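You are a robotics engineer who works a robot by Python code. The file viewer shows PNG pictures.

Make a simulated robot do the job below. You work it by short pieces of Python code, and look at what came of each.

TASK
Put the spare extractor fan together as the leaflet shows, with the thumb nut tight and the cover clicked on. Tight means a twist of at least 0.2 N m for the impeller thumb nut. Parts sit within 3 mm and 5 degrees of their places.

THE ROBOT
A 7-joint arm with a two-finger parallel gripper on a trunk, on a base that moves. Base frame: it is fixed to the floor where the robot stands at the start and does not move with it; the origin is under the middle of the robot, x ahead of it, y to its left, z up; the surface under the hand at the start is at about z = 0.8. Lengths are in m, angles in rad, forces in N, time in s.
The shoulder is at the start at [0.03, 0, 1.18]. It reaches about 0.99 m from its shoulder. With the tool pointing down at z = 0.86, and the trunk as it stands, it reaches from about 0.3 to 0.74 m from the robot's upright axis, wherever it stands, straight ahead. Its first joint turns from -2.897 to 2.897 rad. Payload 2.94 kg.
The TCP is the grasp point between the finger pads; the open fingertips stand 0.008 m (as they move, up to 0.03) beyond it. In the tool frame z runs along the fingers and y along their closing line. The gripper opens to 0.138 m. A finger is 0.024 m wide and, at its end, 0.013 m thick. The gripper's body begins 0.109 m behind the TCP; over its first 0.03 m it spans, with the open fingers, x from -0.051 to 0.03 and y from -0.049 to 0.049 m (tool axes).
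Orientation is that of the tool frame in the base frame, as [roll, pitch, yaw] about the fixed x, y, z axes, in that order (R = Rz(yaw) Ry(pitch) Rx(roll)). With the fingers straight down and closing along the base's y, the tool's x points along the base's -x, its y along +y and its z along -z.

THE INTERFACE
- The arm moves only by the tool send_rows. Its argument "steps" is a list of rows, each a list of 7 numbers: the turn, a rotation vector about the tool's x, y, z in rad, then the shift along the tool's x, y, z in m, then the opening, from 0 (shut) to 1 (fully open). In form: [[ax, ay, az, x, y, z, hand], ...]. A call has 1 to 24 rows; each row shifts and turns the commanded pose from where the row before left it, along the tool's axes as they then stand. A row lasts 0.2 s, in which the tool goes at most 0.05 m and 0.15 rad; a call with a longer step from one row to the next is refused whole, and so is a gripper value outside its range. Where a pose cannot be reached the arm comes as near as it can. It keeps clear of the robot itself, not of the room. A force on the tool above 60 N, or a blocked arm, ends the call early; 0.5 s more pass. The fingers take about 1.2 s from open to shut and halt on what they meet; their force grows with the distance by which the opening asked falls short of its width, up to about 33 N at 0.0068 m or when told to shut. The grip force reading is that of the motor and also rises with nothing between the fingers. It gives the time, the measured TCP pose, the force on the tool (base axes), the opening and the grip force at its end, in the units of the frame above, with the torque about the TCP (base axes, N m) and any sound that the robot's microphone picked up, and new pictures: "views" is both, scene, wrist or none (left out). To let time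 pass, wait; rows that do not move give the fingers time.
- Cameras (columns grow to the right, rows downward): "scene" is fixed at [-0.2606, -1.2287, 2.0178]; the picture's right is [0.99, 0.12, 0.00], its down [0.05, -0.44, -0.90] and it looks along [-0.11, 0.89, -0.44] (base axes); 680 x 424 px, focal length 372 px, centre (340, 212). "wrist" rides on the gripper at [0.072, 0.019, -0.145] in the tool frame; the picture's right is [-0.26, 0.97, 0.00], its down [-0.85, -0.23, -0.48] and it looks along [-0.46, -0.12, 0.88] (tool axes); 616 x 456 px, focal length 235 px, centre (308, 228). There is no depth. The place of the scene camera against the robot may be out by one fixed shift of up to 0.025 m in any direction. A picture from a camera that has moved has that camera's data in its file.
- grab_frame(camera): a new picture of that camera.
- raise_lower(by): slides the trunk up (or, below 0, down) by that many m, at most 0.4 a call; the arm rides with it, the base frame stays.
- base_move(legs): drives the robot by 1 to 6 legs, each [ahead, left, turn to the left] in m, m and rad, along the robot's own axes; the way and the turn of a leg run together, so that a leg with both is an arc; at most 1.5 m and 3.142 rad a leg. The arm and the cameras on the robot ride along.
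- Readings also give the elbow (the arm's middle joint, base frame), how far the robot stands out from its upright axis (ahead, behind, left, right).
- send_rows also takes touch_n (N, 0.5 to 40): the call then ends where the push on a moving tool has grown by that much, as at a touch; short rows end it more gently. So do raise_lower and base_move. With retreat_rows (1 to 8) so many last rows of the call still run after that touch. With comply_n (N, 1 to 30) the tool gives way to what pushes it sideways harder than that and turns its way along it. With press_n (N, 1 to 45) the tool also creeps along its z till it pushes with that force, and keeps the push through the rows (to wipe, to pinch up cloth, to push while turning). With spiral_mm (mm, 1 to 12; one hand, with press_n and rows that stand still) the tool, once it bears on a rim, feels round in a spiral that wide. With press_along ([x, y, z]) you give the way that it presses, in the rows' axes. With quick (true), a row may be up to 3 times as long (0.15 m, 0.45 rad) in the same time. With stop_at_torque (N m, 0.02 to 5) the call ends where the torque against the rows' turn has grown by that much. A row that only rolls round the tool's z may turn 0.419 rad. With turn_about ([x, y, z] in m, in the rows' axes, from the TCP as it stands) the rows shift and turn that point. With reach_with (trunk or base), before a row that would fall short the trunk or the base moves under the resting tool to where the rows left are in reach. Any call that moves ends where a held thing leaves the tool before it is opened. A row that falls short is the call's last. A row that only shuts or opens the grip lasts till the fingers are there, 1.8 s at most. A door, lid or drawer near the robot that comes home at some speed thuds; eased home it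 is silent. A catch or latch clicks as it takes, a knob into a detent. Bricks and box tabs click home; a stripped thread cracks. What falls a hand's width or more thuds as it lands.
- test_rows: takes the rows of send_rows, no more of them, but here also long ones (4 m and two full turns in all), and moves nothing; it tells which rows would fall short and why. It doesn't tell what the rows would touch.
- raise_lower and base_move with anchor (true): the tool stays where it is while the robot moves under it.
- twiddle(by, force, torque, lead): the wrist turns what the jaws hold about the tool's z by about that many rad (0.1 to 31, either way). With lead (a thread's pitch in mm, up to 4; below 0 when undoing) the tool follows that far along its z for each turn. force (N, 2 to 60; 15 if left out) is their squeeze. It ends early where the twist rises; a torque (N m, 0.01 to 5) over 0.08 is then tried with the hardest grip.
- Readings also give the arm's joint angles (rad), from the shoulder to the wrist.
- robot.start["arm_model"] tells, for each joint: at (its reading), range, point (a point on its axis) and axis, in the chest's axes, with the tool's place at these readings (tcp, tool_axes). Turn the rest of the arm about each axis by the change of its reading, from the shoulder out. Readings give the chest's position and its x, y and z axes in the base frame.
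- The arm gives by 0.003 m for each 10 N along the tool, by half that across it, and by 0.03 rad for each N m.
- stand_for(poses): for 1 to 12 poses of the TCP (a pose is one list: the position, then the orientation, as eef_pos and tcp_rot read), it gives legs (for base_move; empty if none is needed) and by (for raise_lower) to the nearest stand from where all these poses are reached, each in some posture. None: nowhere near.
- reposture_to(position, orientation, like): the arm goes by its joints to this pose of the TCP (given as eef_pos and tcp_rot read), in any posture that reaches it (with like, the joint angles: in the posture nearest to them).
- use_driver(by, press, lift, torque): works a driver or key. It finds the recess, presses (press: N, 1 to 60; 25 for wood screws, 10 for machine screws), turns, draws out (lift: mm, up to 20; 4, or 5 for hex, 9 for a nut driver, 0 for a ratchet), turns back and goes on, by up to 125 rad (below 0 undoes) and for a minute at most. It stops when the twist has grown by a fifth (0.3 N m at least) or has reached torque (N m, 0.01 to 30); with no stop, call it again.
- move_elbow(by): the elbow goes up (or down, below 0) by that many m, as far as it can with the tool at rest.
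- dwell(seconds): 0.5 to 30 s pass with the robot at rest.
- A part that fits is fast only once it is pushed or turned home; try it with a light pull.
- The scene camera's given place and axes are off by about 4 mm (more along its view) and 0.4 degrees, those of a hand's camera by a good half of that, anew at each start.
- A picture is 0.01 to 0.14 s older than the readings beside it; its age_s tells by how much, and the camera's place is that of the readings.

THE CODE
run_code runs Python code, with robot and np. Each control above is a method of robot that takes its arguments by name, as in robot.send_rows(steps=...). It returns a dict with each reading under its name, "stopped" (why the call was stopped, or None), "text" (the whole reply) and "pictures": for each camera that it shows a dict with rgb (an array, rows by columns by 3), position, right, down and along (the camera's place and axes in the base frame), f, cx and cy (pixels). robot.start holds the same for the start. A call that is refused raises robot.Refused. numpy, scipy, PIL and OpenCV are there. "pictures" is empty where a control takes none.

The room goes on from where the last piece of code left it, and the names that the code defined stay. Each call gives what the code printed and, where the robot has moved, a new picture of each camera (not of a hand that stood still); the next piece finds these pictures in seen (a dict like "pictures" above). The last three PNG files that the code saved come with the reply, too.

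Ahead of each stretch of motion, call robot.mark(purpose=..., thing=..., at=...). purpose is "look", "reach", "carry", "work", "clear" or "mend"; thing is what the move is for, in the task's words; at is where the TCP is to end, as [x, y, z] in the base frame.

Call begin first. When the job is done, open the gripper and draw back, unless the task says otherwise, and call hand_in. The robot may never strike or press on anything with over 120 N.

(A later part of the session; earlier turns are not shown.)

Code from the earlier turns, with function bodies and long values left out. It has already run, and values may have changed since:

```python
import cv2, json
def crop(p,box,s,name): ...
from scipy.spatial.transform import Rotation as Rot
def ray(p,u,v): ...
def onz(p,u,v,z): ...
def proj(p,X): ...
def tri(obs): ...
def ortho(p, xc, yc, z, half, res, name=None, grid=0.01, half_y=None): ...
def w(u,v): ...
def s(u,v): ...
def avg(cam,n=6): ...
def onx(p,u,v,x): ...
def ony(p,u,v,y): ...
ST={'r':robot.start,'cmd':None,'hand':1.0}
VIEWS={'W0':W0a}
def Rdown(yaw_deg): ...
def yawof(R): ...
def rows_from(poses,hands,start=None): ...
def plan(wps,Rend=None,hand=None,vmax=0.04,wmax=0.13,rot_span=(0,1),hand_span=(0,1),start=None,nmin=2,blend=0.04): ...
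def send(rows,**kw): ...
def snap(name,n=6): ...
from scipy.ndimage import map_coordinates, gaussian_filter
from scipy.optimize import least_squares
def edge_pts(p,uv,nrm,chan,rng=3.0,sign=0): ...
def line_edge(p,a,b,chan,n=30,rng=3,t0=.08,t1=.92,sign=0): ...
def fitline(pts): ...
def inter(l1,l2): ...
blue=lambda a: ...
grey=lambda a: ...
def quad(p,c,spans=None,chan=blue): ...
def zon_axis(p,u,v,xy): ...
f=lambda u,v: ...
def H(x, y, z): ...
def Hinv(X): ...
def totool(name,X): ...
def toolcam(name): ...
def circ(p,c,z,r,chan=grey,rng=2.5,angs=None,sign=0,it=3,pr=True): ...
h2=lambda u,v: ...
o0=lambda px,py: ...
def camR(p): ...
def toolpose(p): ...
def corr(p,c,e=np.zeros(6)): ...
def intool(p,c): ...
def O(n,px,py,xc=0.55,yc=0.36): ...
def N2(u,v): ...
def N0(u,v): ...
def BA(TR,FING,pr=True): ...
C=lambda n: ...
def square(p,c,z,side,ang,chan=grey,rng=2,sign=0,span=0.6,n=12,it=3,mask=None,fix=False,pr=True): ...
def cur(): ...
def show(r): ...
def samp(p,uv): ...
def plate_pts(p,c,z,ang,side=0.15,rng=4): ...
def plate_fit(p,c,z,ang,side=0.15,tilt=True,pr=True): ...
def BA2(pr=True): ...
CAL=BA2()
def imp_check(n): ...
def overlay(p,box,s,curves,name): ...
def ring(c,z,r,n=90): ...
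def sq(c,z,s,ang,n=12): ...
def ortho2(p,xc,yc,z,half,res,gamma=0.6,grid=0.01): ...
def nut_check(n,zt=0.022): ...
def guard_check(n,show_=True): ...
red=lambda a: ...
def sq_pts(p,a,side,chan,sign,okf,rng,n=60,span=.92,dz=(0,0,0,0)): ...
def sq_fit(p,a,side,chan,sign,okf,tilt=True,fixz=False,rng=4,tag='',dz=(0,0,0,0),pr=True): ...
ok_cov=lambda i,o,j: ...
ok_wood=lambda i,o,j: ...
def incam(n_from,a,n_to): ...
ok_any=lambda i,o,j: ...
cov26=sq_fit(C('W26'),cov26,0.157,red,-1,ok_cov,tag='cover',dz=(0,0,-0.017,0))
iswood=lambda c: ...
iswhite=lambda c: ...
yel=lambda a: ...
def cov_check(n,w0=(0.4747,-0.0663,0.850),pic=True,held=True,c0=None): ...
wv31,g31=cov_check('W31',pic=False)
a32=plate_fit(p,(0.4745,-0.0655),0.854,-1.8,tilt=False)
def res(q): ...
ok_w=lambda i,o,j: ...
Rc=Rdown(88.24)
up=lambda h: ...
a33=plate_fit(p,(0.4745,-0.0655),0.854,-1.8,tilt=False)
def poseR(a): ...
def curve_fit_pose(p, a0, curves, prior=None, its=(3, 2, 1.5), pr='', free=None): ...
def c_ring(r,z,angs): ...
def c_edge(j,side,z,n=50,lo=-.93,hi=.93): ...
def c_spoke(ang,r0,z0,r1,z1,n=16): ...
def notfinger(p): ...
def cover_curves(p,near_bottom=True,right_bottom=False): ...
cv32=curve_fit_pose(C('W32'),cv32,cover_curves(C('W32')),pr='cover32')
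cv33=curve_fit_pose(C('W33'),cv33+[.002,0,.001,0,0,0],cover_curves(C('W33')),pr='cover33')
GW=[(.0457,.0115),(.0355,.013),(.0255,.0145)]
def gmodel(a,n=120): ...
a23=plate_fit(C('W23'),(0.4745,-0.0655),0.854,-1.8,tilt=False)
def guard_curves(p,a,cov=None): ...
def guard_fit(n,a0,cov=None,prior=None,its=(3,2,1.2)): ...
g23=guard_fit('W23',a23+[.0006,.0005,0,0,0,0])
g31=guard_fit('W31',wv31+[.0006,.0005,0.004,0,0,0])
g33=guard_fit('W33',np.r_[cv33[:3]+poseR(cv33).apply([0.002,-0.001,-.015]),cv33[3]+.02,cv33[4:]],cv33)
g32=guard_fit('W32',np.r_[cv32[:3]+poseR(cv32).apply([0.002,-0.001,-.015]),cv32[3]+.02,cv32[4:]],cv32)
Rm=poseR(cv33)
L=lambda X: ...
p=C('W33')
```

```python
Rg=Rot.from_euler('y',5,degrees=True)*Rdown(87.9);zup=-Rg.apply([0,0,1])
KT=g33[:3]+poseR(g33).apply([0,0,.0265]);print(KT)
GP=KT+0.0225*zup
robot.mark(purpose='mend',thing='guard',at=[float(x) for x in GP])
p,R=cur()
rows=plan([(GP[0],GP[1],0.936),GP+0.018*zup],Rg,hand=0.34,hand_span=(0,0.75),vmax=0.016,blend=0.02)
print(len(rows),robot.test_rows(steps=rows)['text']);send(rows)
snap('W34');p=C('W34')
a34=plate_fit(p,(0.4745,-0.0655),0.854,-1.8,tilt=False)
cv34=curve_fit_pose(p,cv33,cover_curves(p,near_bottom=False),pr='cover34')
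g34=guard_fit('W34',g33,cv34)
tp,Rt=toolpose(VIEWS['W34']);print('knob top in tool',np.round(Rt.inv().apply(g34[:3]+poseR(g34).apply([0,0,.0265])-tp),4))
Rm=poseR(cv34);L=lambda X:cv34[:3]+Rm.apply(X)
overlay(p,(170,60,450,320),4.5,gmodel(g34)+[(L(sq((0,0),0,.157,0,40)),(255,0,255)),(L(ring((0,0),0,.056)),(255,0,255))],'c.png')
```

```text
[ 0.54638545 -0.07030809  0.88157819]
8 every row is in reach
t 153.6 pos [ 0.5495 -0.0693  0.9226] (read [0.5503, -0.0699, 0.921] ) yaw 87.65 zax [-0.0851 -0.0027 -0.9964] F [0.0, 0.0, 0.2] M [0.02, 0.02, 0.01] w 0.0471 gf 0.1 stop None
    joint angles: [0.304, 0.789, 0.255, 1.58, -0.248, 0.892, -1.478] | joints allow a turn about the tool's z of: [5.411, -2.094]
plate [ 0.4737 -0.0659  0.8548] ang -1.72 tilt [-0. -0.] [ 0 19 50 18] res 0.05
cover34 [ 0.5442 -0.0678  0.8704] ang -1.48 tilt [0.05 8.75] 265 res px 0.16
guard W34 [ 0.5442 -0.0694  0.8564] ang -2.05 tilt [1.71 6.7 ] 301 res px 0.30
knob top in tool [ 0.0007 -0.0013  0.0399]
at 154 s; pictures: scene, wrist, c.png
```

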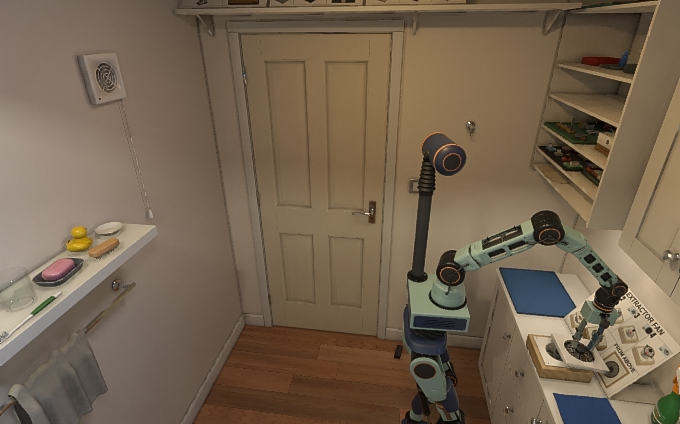

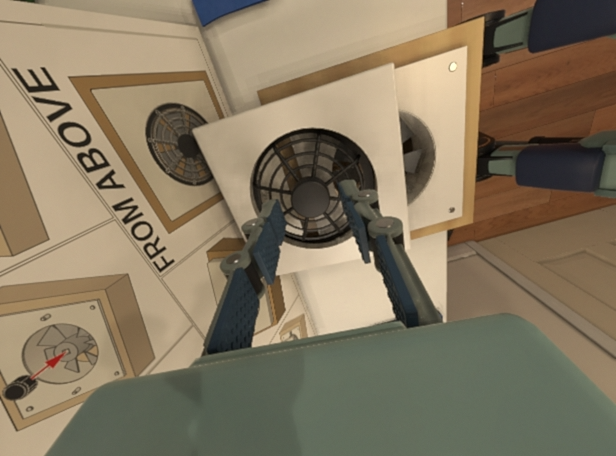

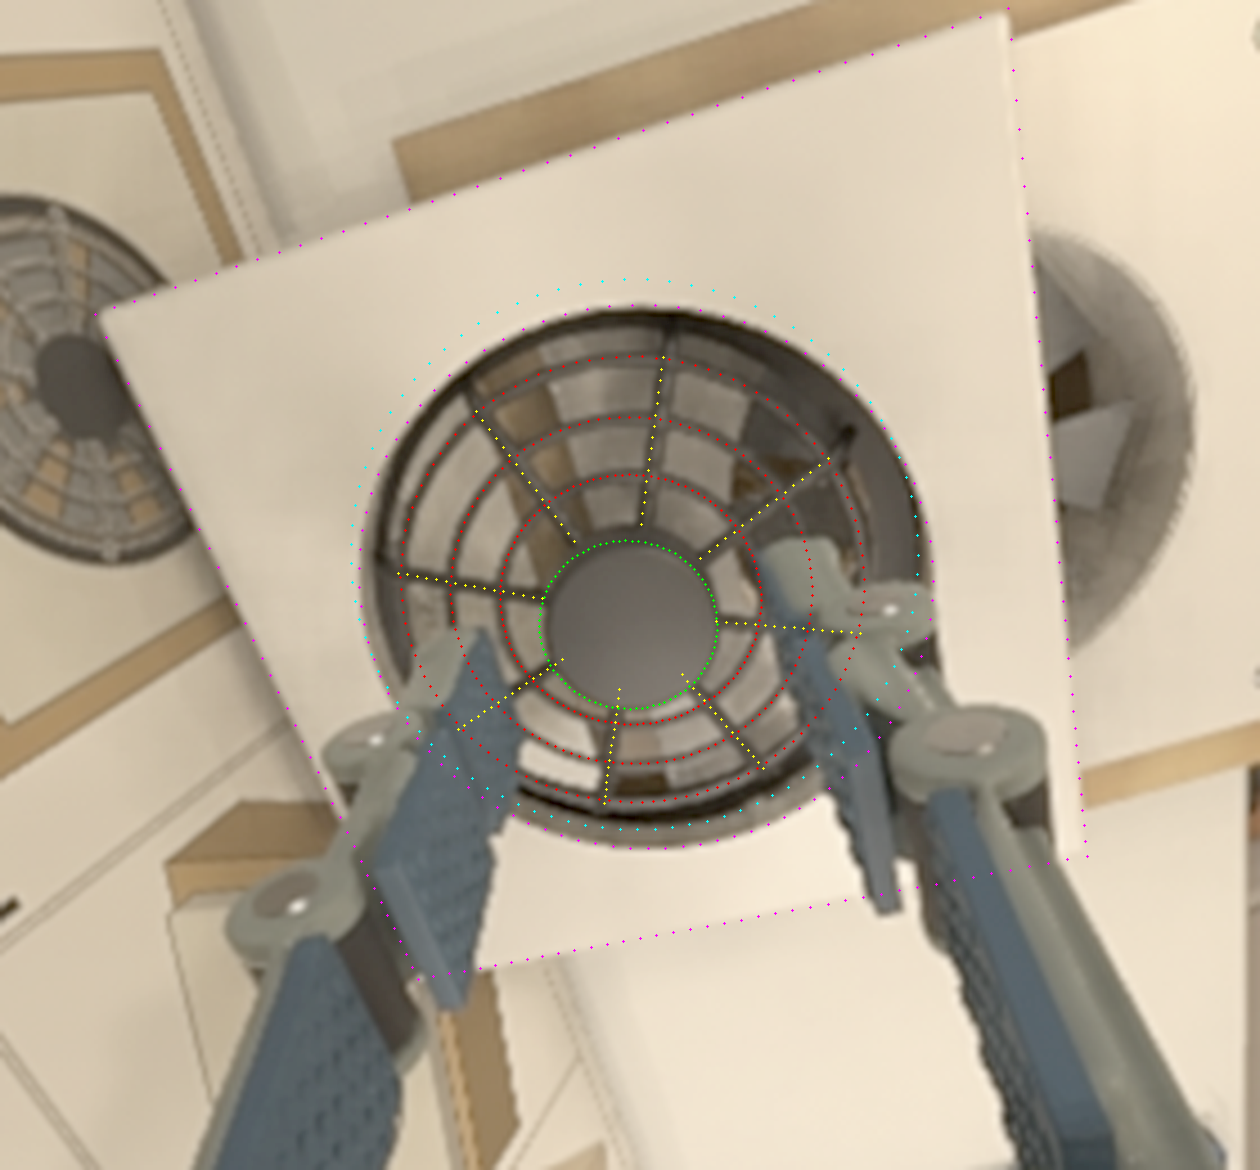

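```python
p,R=cur();rv=R.inv().apply(np.radians([0,0.8,0]))
send([[*rv,0.0004,-0.0008,0.004,.34],[0,0,0,0,0,0.007,.33],[0,0,0,0,0,0.0045,.33],[0,0,0,0,0,0.0015,.32]])
if ST['r']['wrist_force'][2]<3:
    send([[0,0,0,0,0,0,.15],[0,0,0,0,0,0,.15]])
snap('W35');p=C('W35')
cv35=curve_fit_pose(p,cv34,cover_curves(p,near_bottom=False),pr='cover35')
g35=guard_fit('W35',g34,cv35)
tp,Rt=toolpose(VIEWS['W35']);print('knob top in tool',np.round(Rt.inv().apply(g35[:3]+poseR(g35).apply([0,0,.0265])-tp),4))
Rm=poseR(cv35);L=lambda X:cv35[:3]+Rm.apply(X)
overlay(p,(170,60,450,320),4.5,gmodel(g35)+[(L(sq((0,0),0,.157,0,40)),(255,0,255)),(L(ring((0,0),0,.056)),(255,0,255))],'c.png')
```

```text
t 154.8 pos [ 0.5487 -0.0716  0.9057] (read [0.5502, -0.0699, 0.9055] ) yaw 87.80 zax [-0.1024  0.0025 -0.9947] F [0.2, -0.6, 0.0] M [0.01, -0.03, 0.02] w 0.0444 gf 0.1 stop None
    joint angles: [0.305, 0.829, 0.253, 1.559, -0.25, 0.89, -1.485] | joints allow a turn about the tool's z of: [5.411, -1.92]
t 155.7 pos [ 0.5487 -0.0716  0.9057] (read [0.5502, -0.07, 0.9055] ) yaw 87.80 zax [-0.1022  0.0025 -0.9948] F [0.7, 0.7, 0.4] M [-0.02, -0.03, 0.04] w 0.0329 gf 32.5 stop None
    mean force: [0.3, 0.19, -0.16] | joint angles: [0.305, 0.829, 0.253, 1.559, -0.25, 0.89, -1.485] | joints allow a turn about the tool's z of: [5.411, -1.92]
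cover35 [ 0.5437 -0.0686  0.8696] ang -1.40 tilt [0.07 8.67] 263 res px 0.17
guard W35 [ 0.5447 -0.0692  0.8527] ang -2.34 tilt [2.67 3.86] 232 res px 0.32
knob top in tool [-0.0011 -0.0005  0.0267]
at 156 s; pictures: scene, wrist, c.png
```

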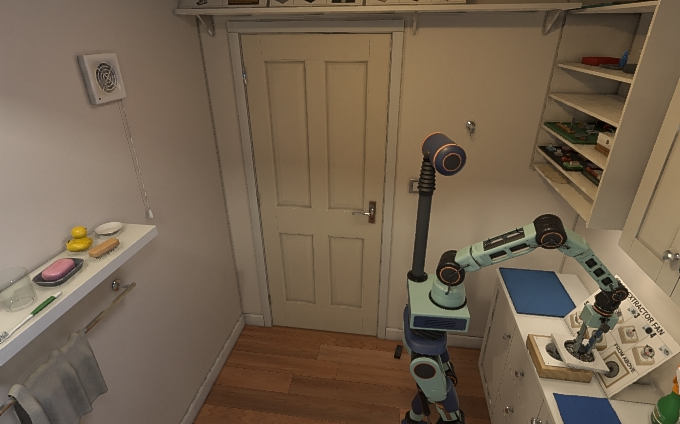

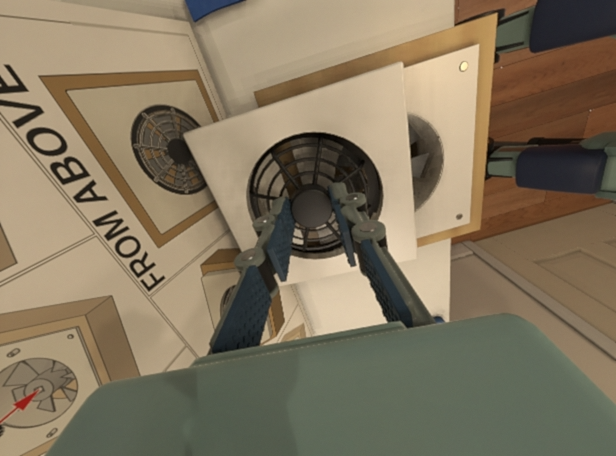

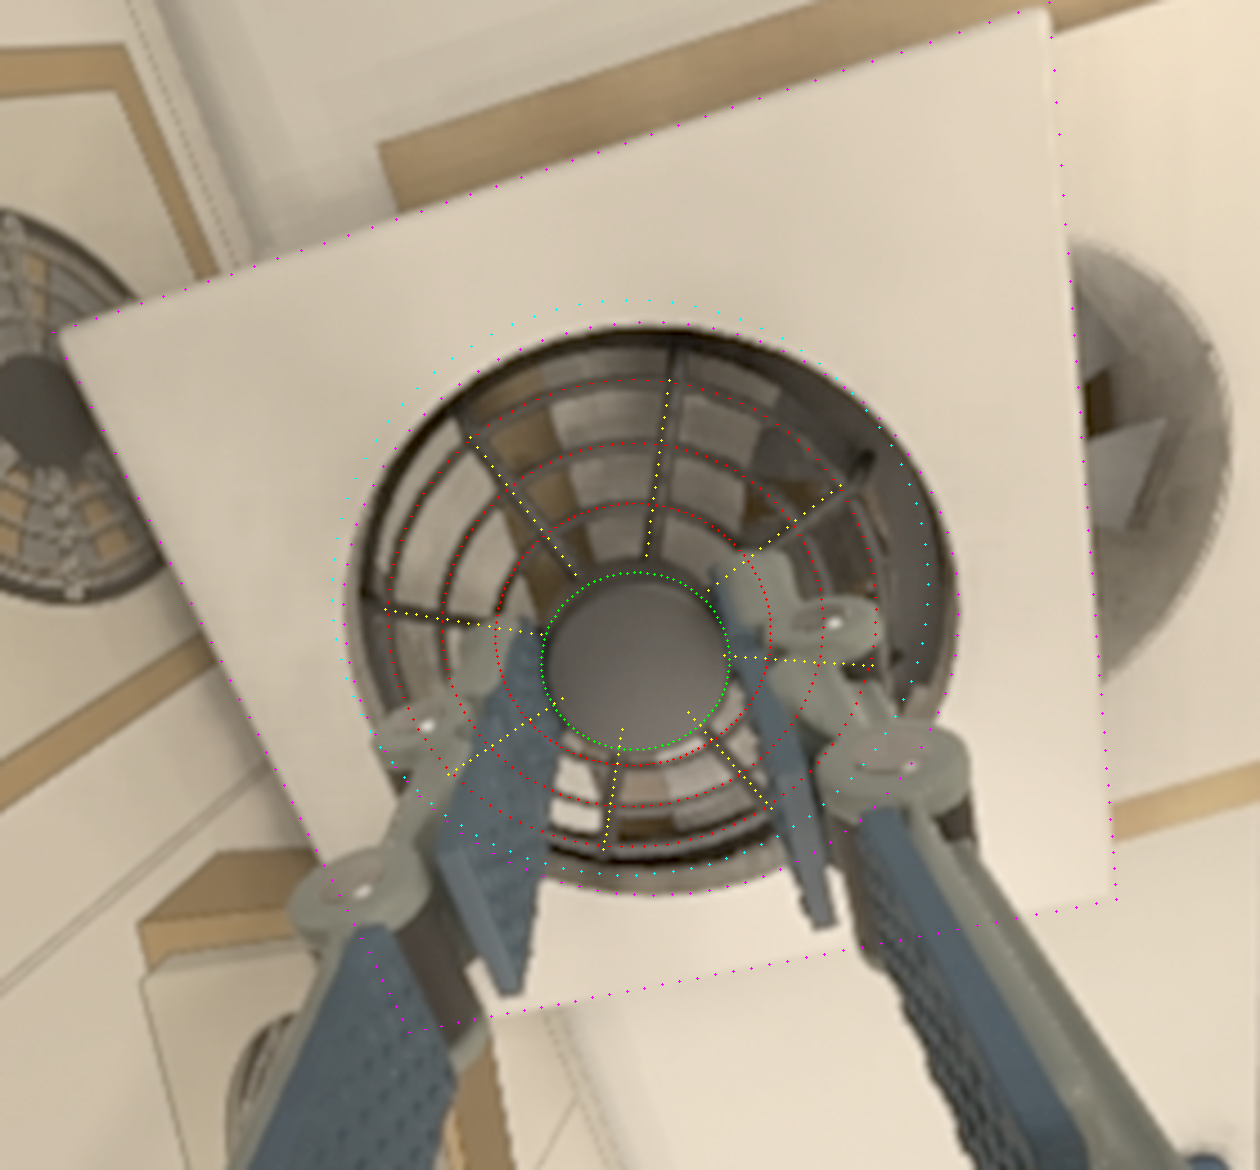

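```python
robot.mark(purpose='mend',thing='guard and cover',at=[0.4745,-0.066,0.904])
tgt=(0.4745,-0.066,0.921)
rows=plan([(0.547,-0.071,0.932),(0.48,-0.066,0.932),tgt],Rdown(88.2),vmax=0.008,rot_span=(0.05,0.45),blend=0.012)
print(len(rows),robot.test_rows(steps=rows)['text']);send(rows)
snap('W36');p=C('W36')
cv36=curve_fit_pose(p,incam('W35',cv35,'W36')*[1,1,1,1,1,0],cover_curves(p,near_bottom=False),its=(5,3,2,1.5),pr='cover36')
g36=guard_fit('W36',incam('W35',g35,'W36')*[1,1,1,1,0,0],cv36)
Rm=poseR(cv36);L=lambda X:cv36[:3]+Rm.apply(X)
overlay(p,(160,40,460,320),4.2,gmodel(g36)+[(L(sq((0,0),0,.157,0,40)),(255,0,255)),(L(ring((0,0),0,.056)),(255,0,255))],'c.png')
```

```text
15 every row is in reach
t 159.2 pos [ 0.4733 -0.0644  0.9179] (read [0.4735, -0.0634, 0.9185] ) yaw 88.10 zax [-4.4e-03  5.0e-04 -1.0e+00] F [0.5, 0.5, -0.4] M [-0.02, -0.03, 0.01] w 0.0329 gf 33.0 stop None
    joint angles: [0.332, 0.597, 0.23, 1.97, -0.227, 0.604, -1.489] | joints allow a turn about the tool's z of: [5.585, -2.269]
cover36 [ 0.4728 -0.0619  0.8787] ang -0.94 tilt [-0.6   0.89] 267 res px 0.11
guard W36 [ 0.4735 -0.0643  0.8681] ang -1.47 tilt [-0.83  1.35] 203 res px 0.39
at 159 s; pictures: scene, wrist, c.png
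```

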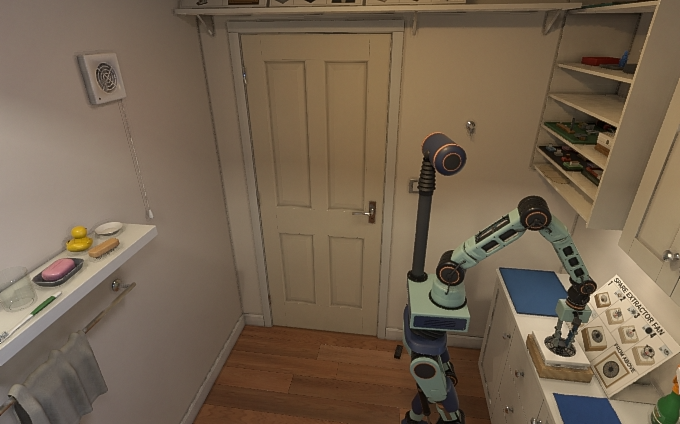

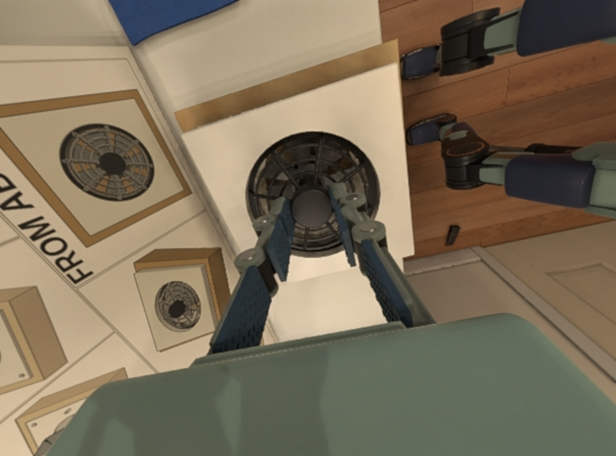

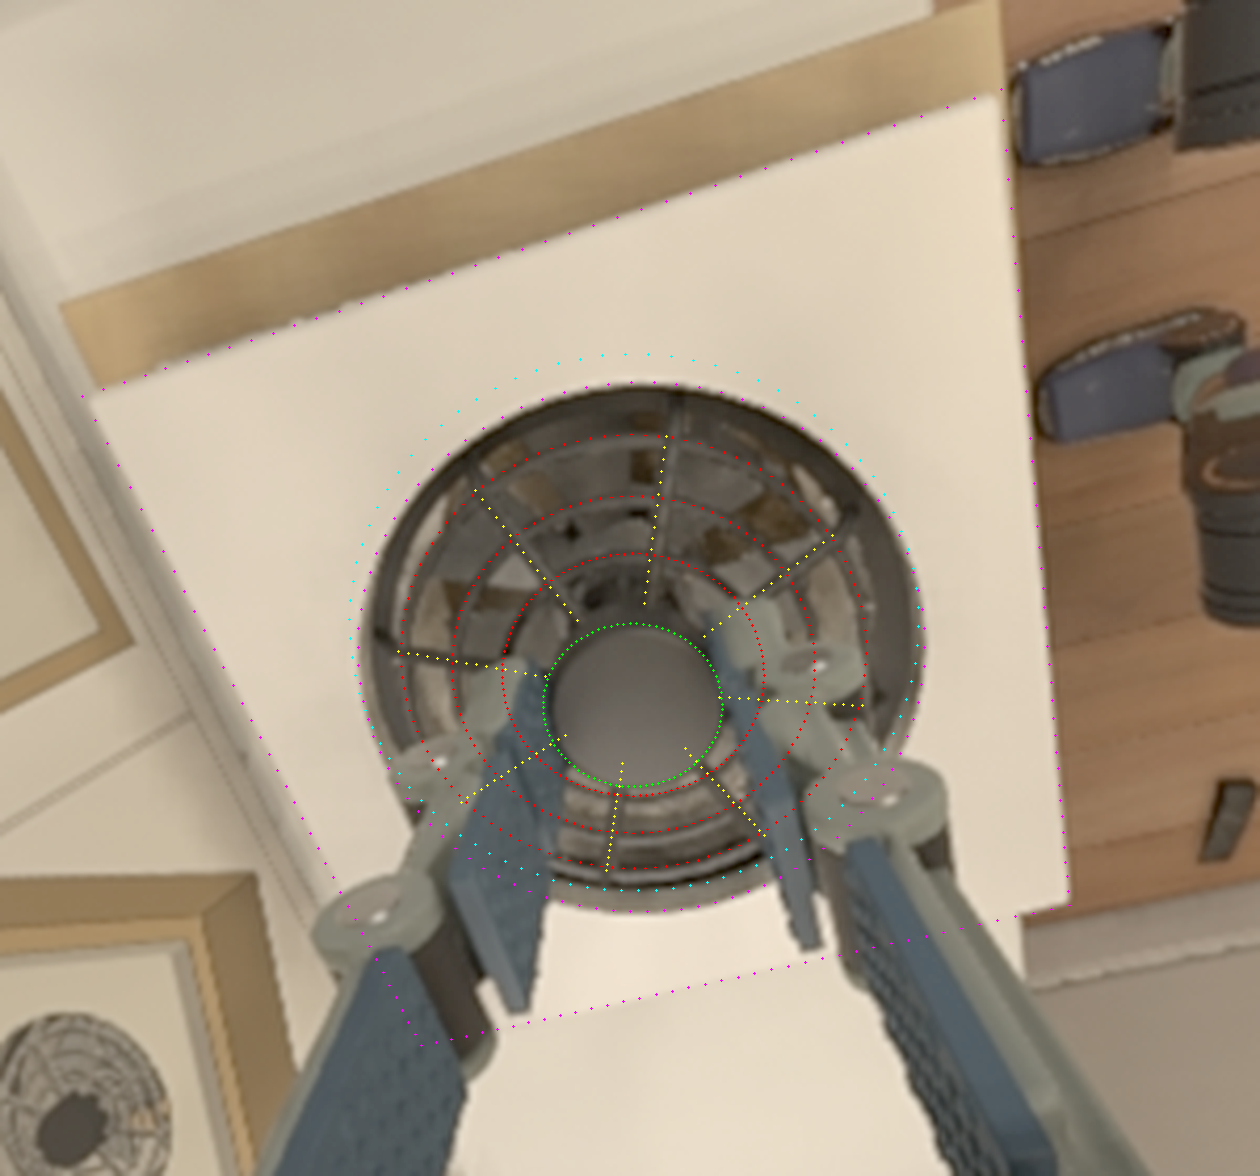

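```python
def enh(n,box,s,hi=110):
    q=dict(VIEWS[n]);q['rgb']=np.clip((q['rgb']/hi)**0.8*255,0,255).astype(np.uint8);return crop(q,box,s,'tmp.png')
for n in('W36',): VIEWS[n]=avg('wrist',16)
box=(240,120,385,265)
enh('W22',box,8).save('a.png');enh('W36',box,8).save('b.png');enh('W35',box,8,150).save('c.png')
```

```text
at 159 s; pictures: b.png, tmp.png, c.png
```

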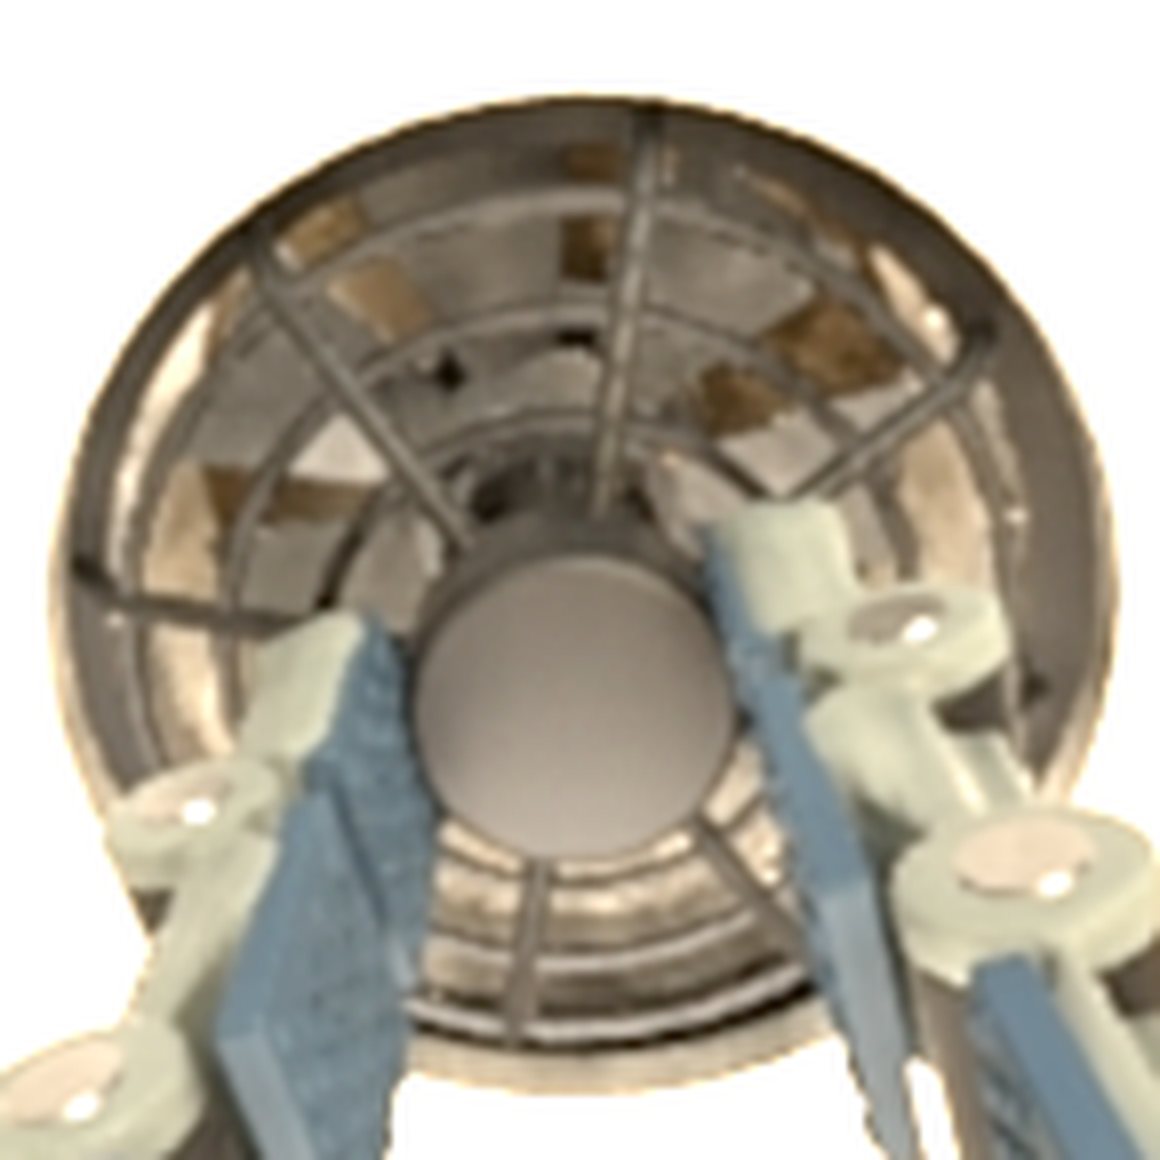

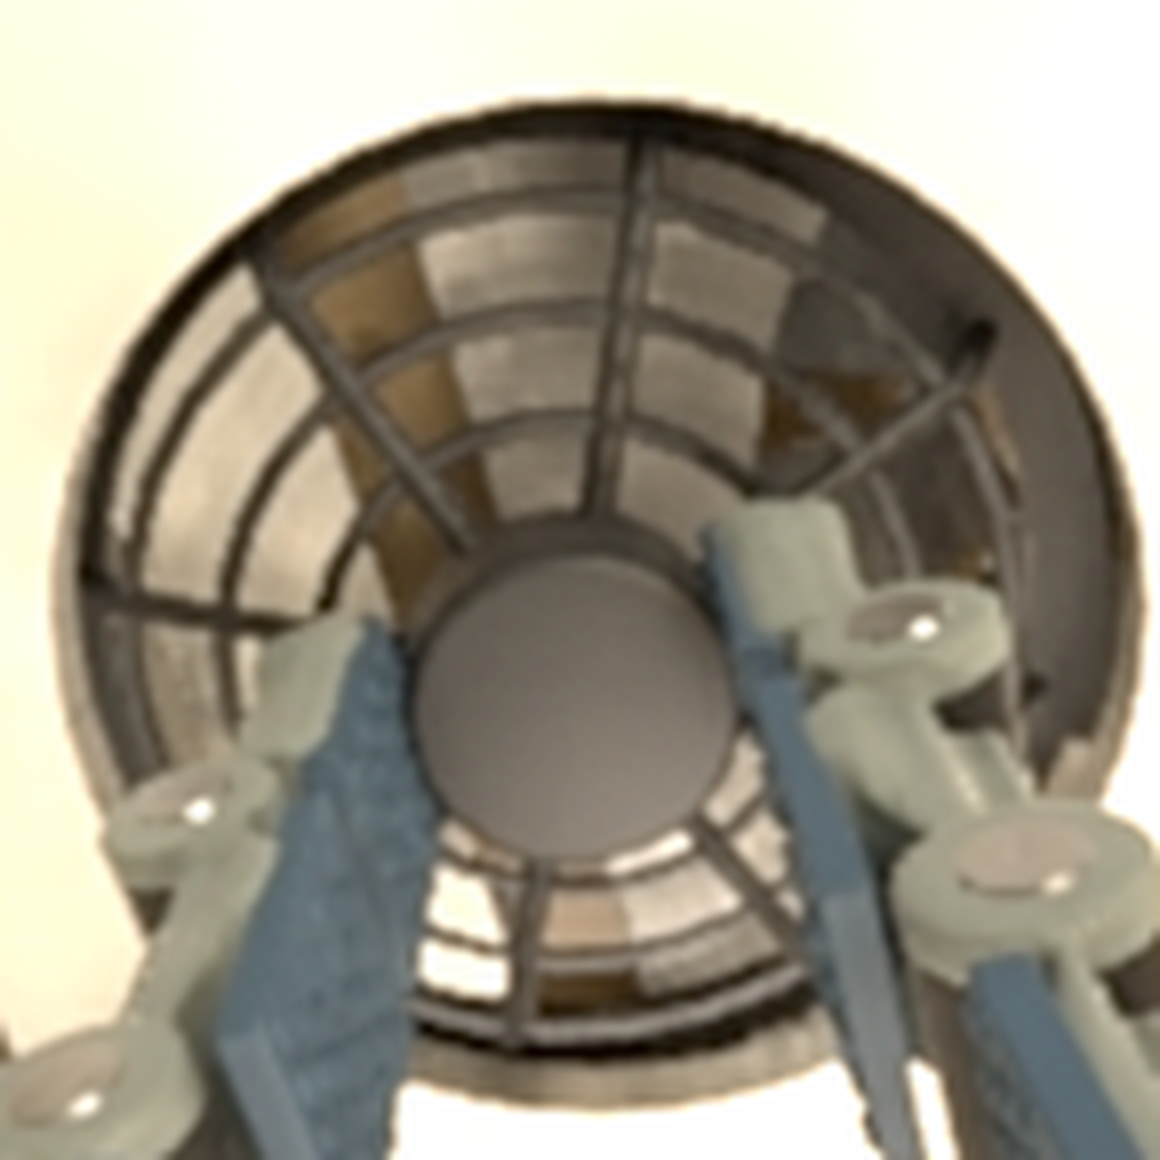

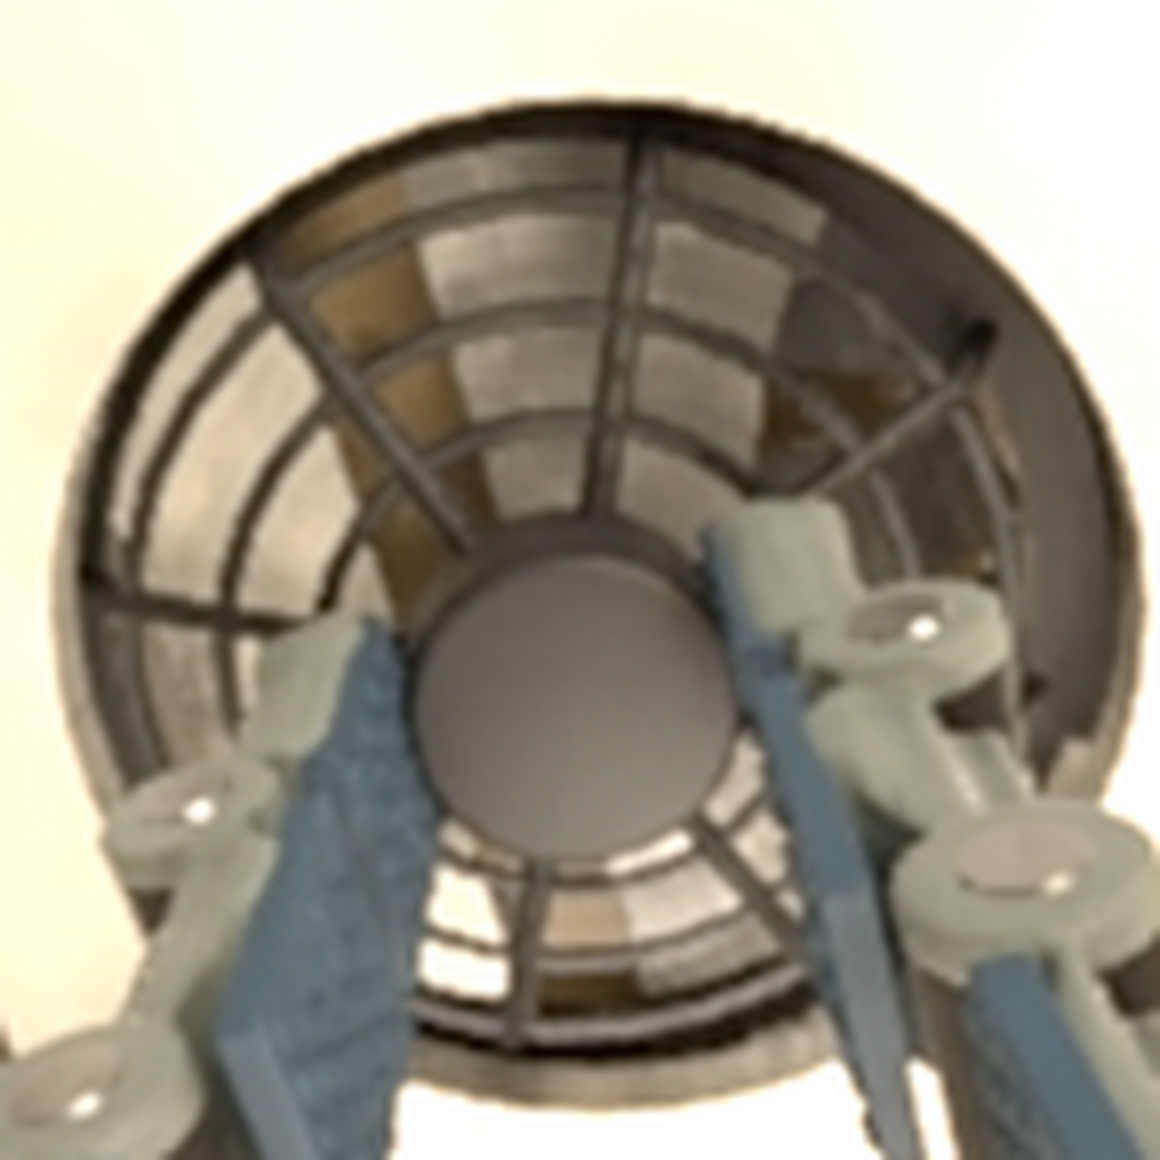

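```python
im=enh('W22',box,8);im2=enh('W19',box,8,80);im.save('a.png');im2.save('b.png')
```

```text
at 159 s; pictures: tmp.png, a.png, b.png
```

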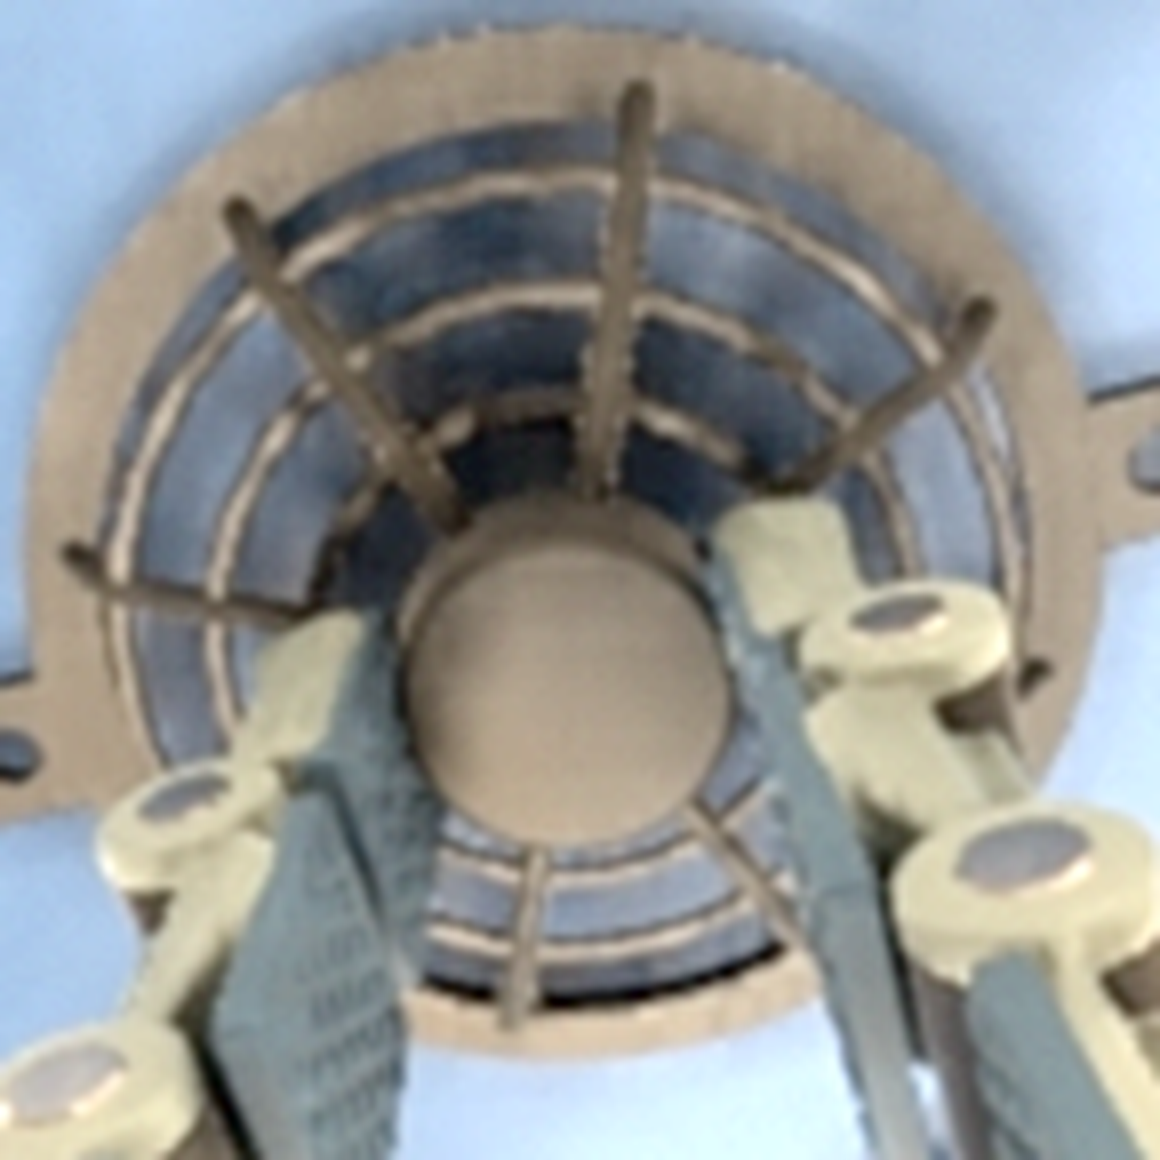

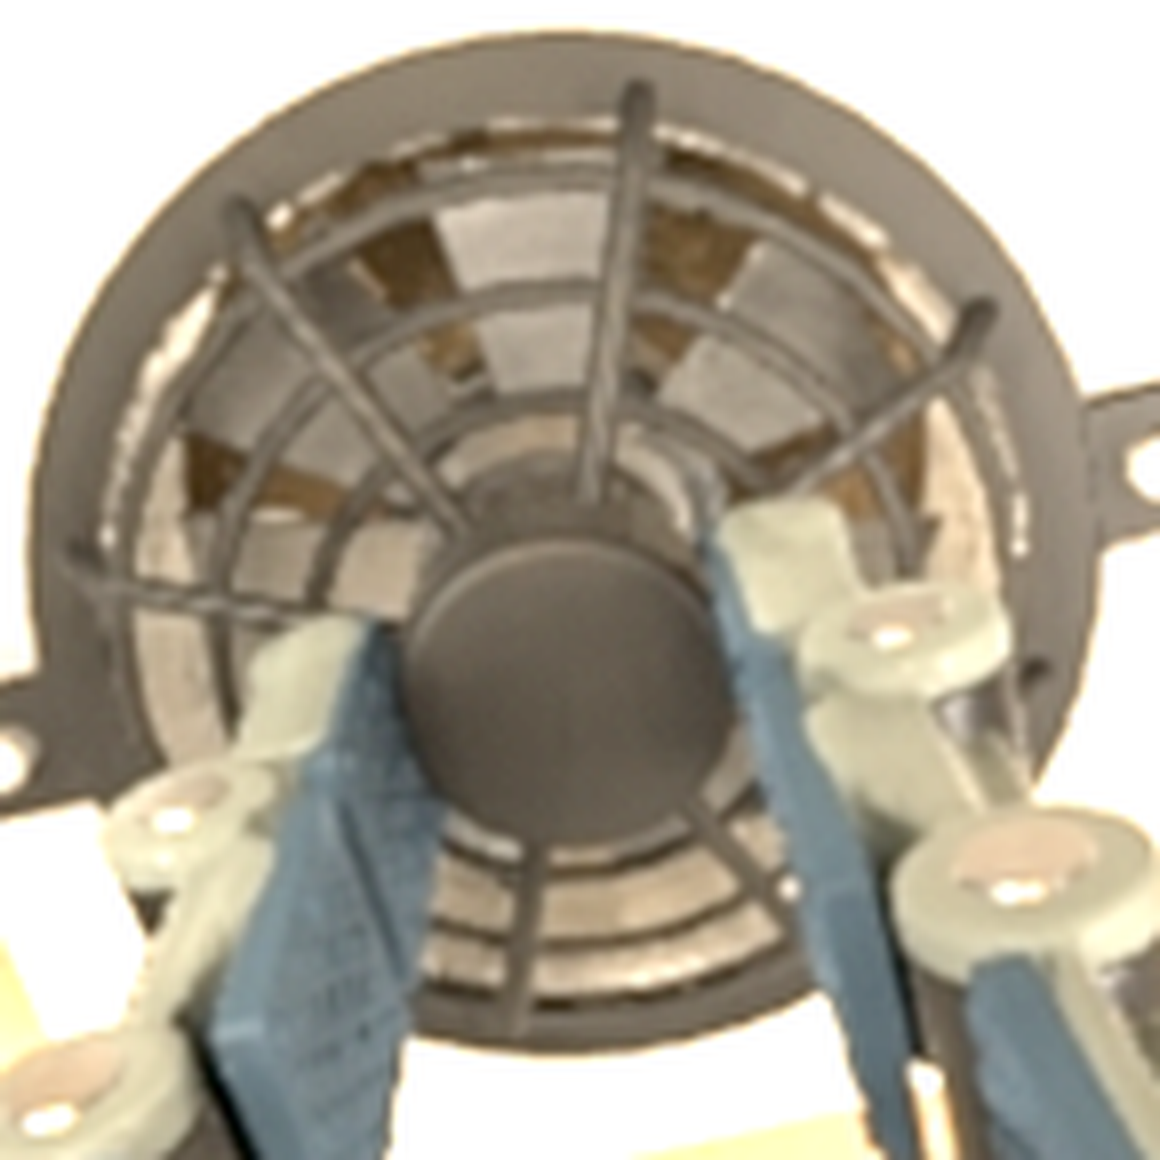

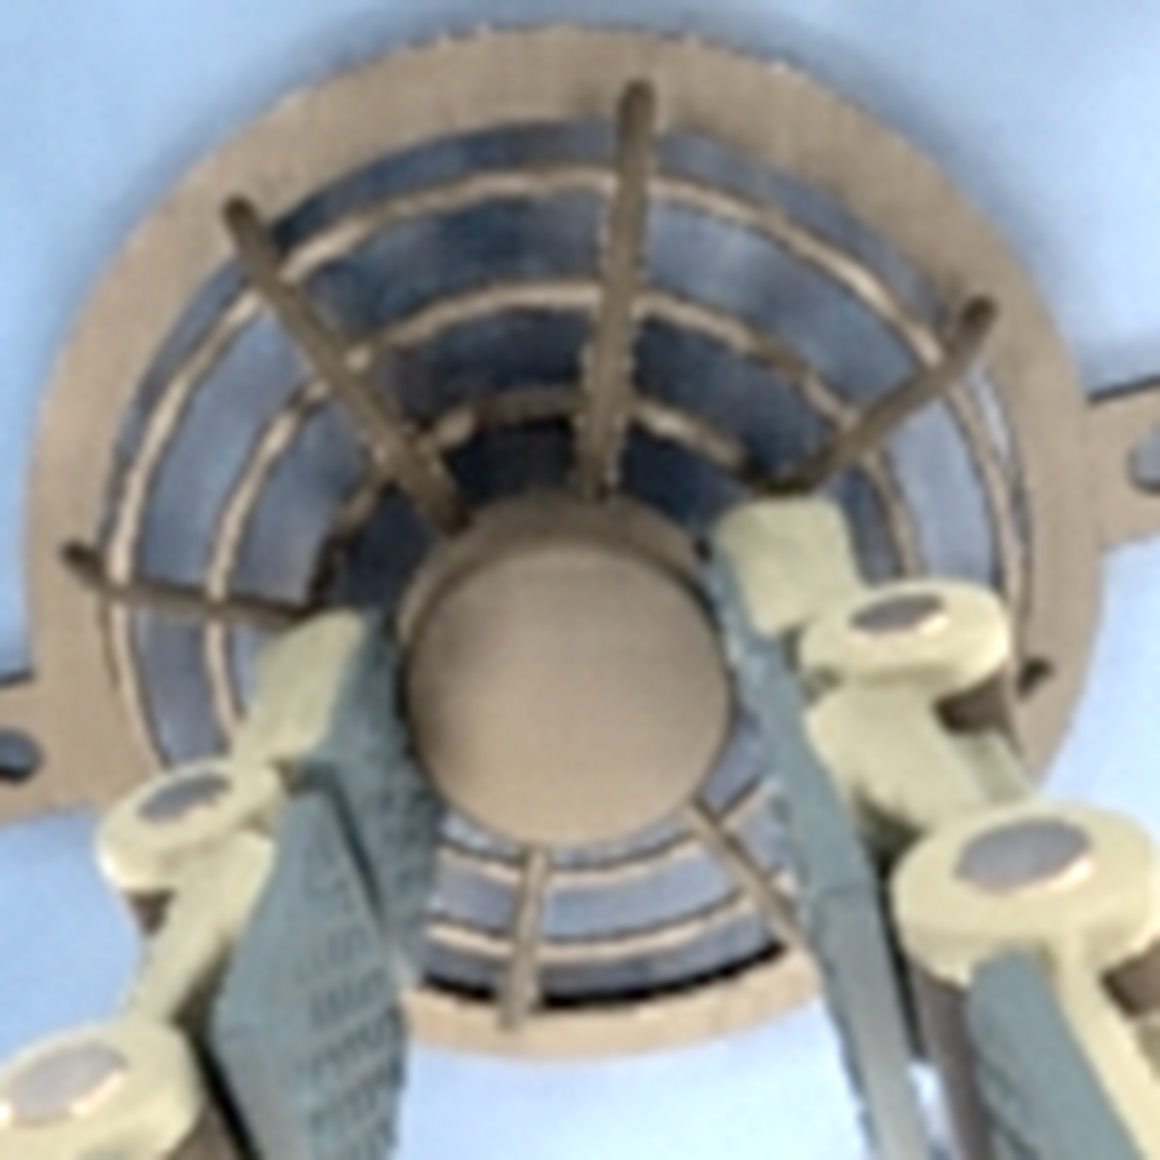

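```python
t=intool(VIEWS['W22'],CAL)
B8=lambda u,v:(240+u/8-.5,120+v/8-.5)
uL=(190+1074/5.5-.5,90+479/5.5-.5);uR=(190+284/5.5-.5,90+680/5.5-.5)
zr=0.0475;Lh=onz(t,*uL,zr);Rh=onz(t,*uR,zr);m0=(Lh+Rh)/2;m0[0]+=-0.0004
h0=np.degrees(np.arctan2(-(Lh-Rh)[0],(Lh-Rh)[1]));print('ref centre in tool',m0,'heading',h0)
PT=[((637,95),(649,122),.001,.5),((237,212),(255,238),.001,.6),((980,311),(983,334),.001,1),((74,553),(84,573),.001,1),((1038,670),(1036,688),.001,1),((513,1022),(515,1040),.010,.8),((592,498),(598,513),.0135,1),((462,527),(468,543),.0135,1),((537,845),(540,858),.0135,.5),((570,692),(574,706),.0235,1.5),
 ((626,183),(637,200),.0095,.7),((617,297),(622,318),.011,.7),((218,603),(226,618),.011,.7),((528,950),(528,966),.011,.7)]
X3=np.array([onz(t,*B8(*a),zr-h) for a,b,h,w_ in PT]);U=np.array([B8(*b) for a,b,h,w_ in PT]);Wt=np.array([x[3] for x in PT])
for pri in (0,30):
    so=least_squares(lambda q:np.r_[((proj(t,m0+q[:3]+Rot.from_rotvec(q[3:]).apply(X3-m0))-U)*Wt[:,None]).ravel(),q[3:5]*pri],np.zeros(6),x_scale=1e-3)
    sd=np.sqrt(np.diag(np.linalg.inv(so.jac.T@so.jac)))*so.fun.std()
    print('shift mm',np.round(so.x[:3]*1e3,2),np.round(sd[:3]*1e3,2),'rot deg',np.round(np.degrees(so.x[3:]),2),np.round(np.degrees(sd[3:]),2),'rms',so.fun.std())
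GT=m0+so.x[:3];GH=h0+np.degrees(so.x[5])
def wood_fit(n,w0=(0.4742,-0.0658,0.850),pic=False):
    p=C(n);a=np.r_[w0,np.radians(-1.76),0,0]
    def okw(i,o,j): return iswood(i)&(j!=1)&((o[:,2]/o[:,0]>0.66)|(o[:,0]<i[:,0]*0.85))
    for it in range(3):
        uv,K=sq_pts(p,a,0.18,lambda c:c[...,1]*0+c[...,2],1,okw,4 if it==0 else 2,n=140,span=.99)
        # near edge lies against the dark floor: use green
        uv2,K2=sq_pts(p,a,0.18,lambda c:c[...,1],-1,lambda i,o,j:iswood(i)&(j in(2,3))&(o[:,1]<i[:,1]*0.8),4 if it==0 else 2,n=140,span=.99)
        Y0=np.array([onz(p,*u,a[2]) for u in uv]);oo=samp(p,uv+0)
        keep=((K==3)&(Y0[:,0]>0.40))|((K==0)&(Y0[:,1]<a[1]-0.074))
        uv=uv[keep];K=K[keep]
        if len(K2):
            Y2=np.array([onz(p,*u,a[2]) for u in uv2]);k2=(Y2[:,1]<a[1]-0.06);uv=np.r_[uv,uv2[k2]];K=np.r_[K,K2[k2]]
        def res(q):
            Y=np.array([onz(p,*u,q[2]) for u in uv])-q[:3];b=q[3]+K*np.pi/2
            return np.r_[(Y[:,0]*np.cos(b)+Y[:,1]*np.sin(b)-0.09)*1000,(q[2]-w0[2])*100]
        so=least_squares(res,a[:4],loss='cauchy',f_scale=.2,x_scale=1e-3);a[:4]=so.x
    print('wood',np.round(a[:3],4),'%.2f'%np.degrees(a[3]),np.bincount(K,minlength=4),'res %.2f'%np.median(np.abs(so.fun)));ST['uvw']=uv
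    return a
def both_check(n,c0):
    p=C(n);tp,Rt=toolpose(VIEWS[n]);w_=wood_fit(n);Rw=Rot.from_euler('z',w_[3])
    gc=tp+Rt.apply(GT);gh=yawof(Rt)-GH-90
    print(' guard off mm',np.round(Rw.inv().apply(gc-w_[:3])*1e3-[0,0,7],2),'turn %.2f'%(gh-np.degrees(w_[3])))
    cv=curve_fit_pose(p,c0,cover_curves(p,near_bottom=False),its=(4,2.5,1.5),pr=' cover')
    print(' cover off mm',np.round(Rw.inv().apply(cv[:3]-w_[:3])*1e3-[0,0,17],2),'turn %.2f'%np.degrees(cv[3]-w_[3]))
    Rm=poseR(cv);L=lambda X:cv[:3]+Rm.apply(X)
    overlay(p,(150,20,460,320),4,[(sq(w_,w_[2],.18,w_[3],60),(0,0,255)),(L(sq((0,0),0,.157,0,40)),(255,0,255)),(L(ring((0,0),0,.056)),(255,0,255))],'c.png')
    return w_,cv,gc
w36,cv36,gc=both_check('W36',cv36)
```

```text
ref centre in tool [ 0.00032889 -0.00028434  0.0475    ] heading 0.0734441320963455
shift mm [-2.54 -0.15  0.91] [0.13 0.07 0.3 ] rot deg [ 0.48 -1.51  0.32] [0.25 0.29 0.11] rms 0.2240317210371621
shift mm [-2.43 -0.13  0.9 ] [0.14 0.08 0.34] rot deg [ 0.34 -1.02  0.32] [0.24 0.27 0.12] rms 0.2544916586316655
wood [ 0.4739 -0.0662  0.8492] -1.72 [ 13   0  12 134] res 0.04
 guard off mm [-0.39  3.96 13.38] turn -0.57
 cover [ 0.4728 -0.0619  0.8787] ang -0.93 tilt [-0.62  0.85] 267 res px 0.12
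 cover off mm [-1.2   4.36 12.49] turn 0.79
at 159 s; pictures: c.png
```

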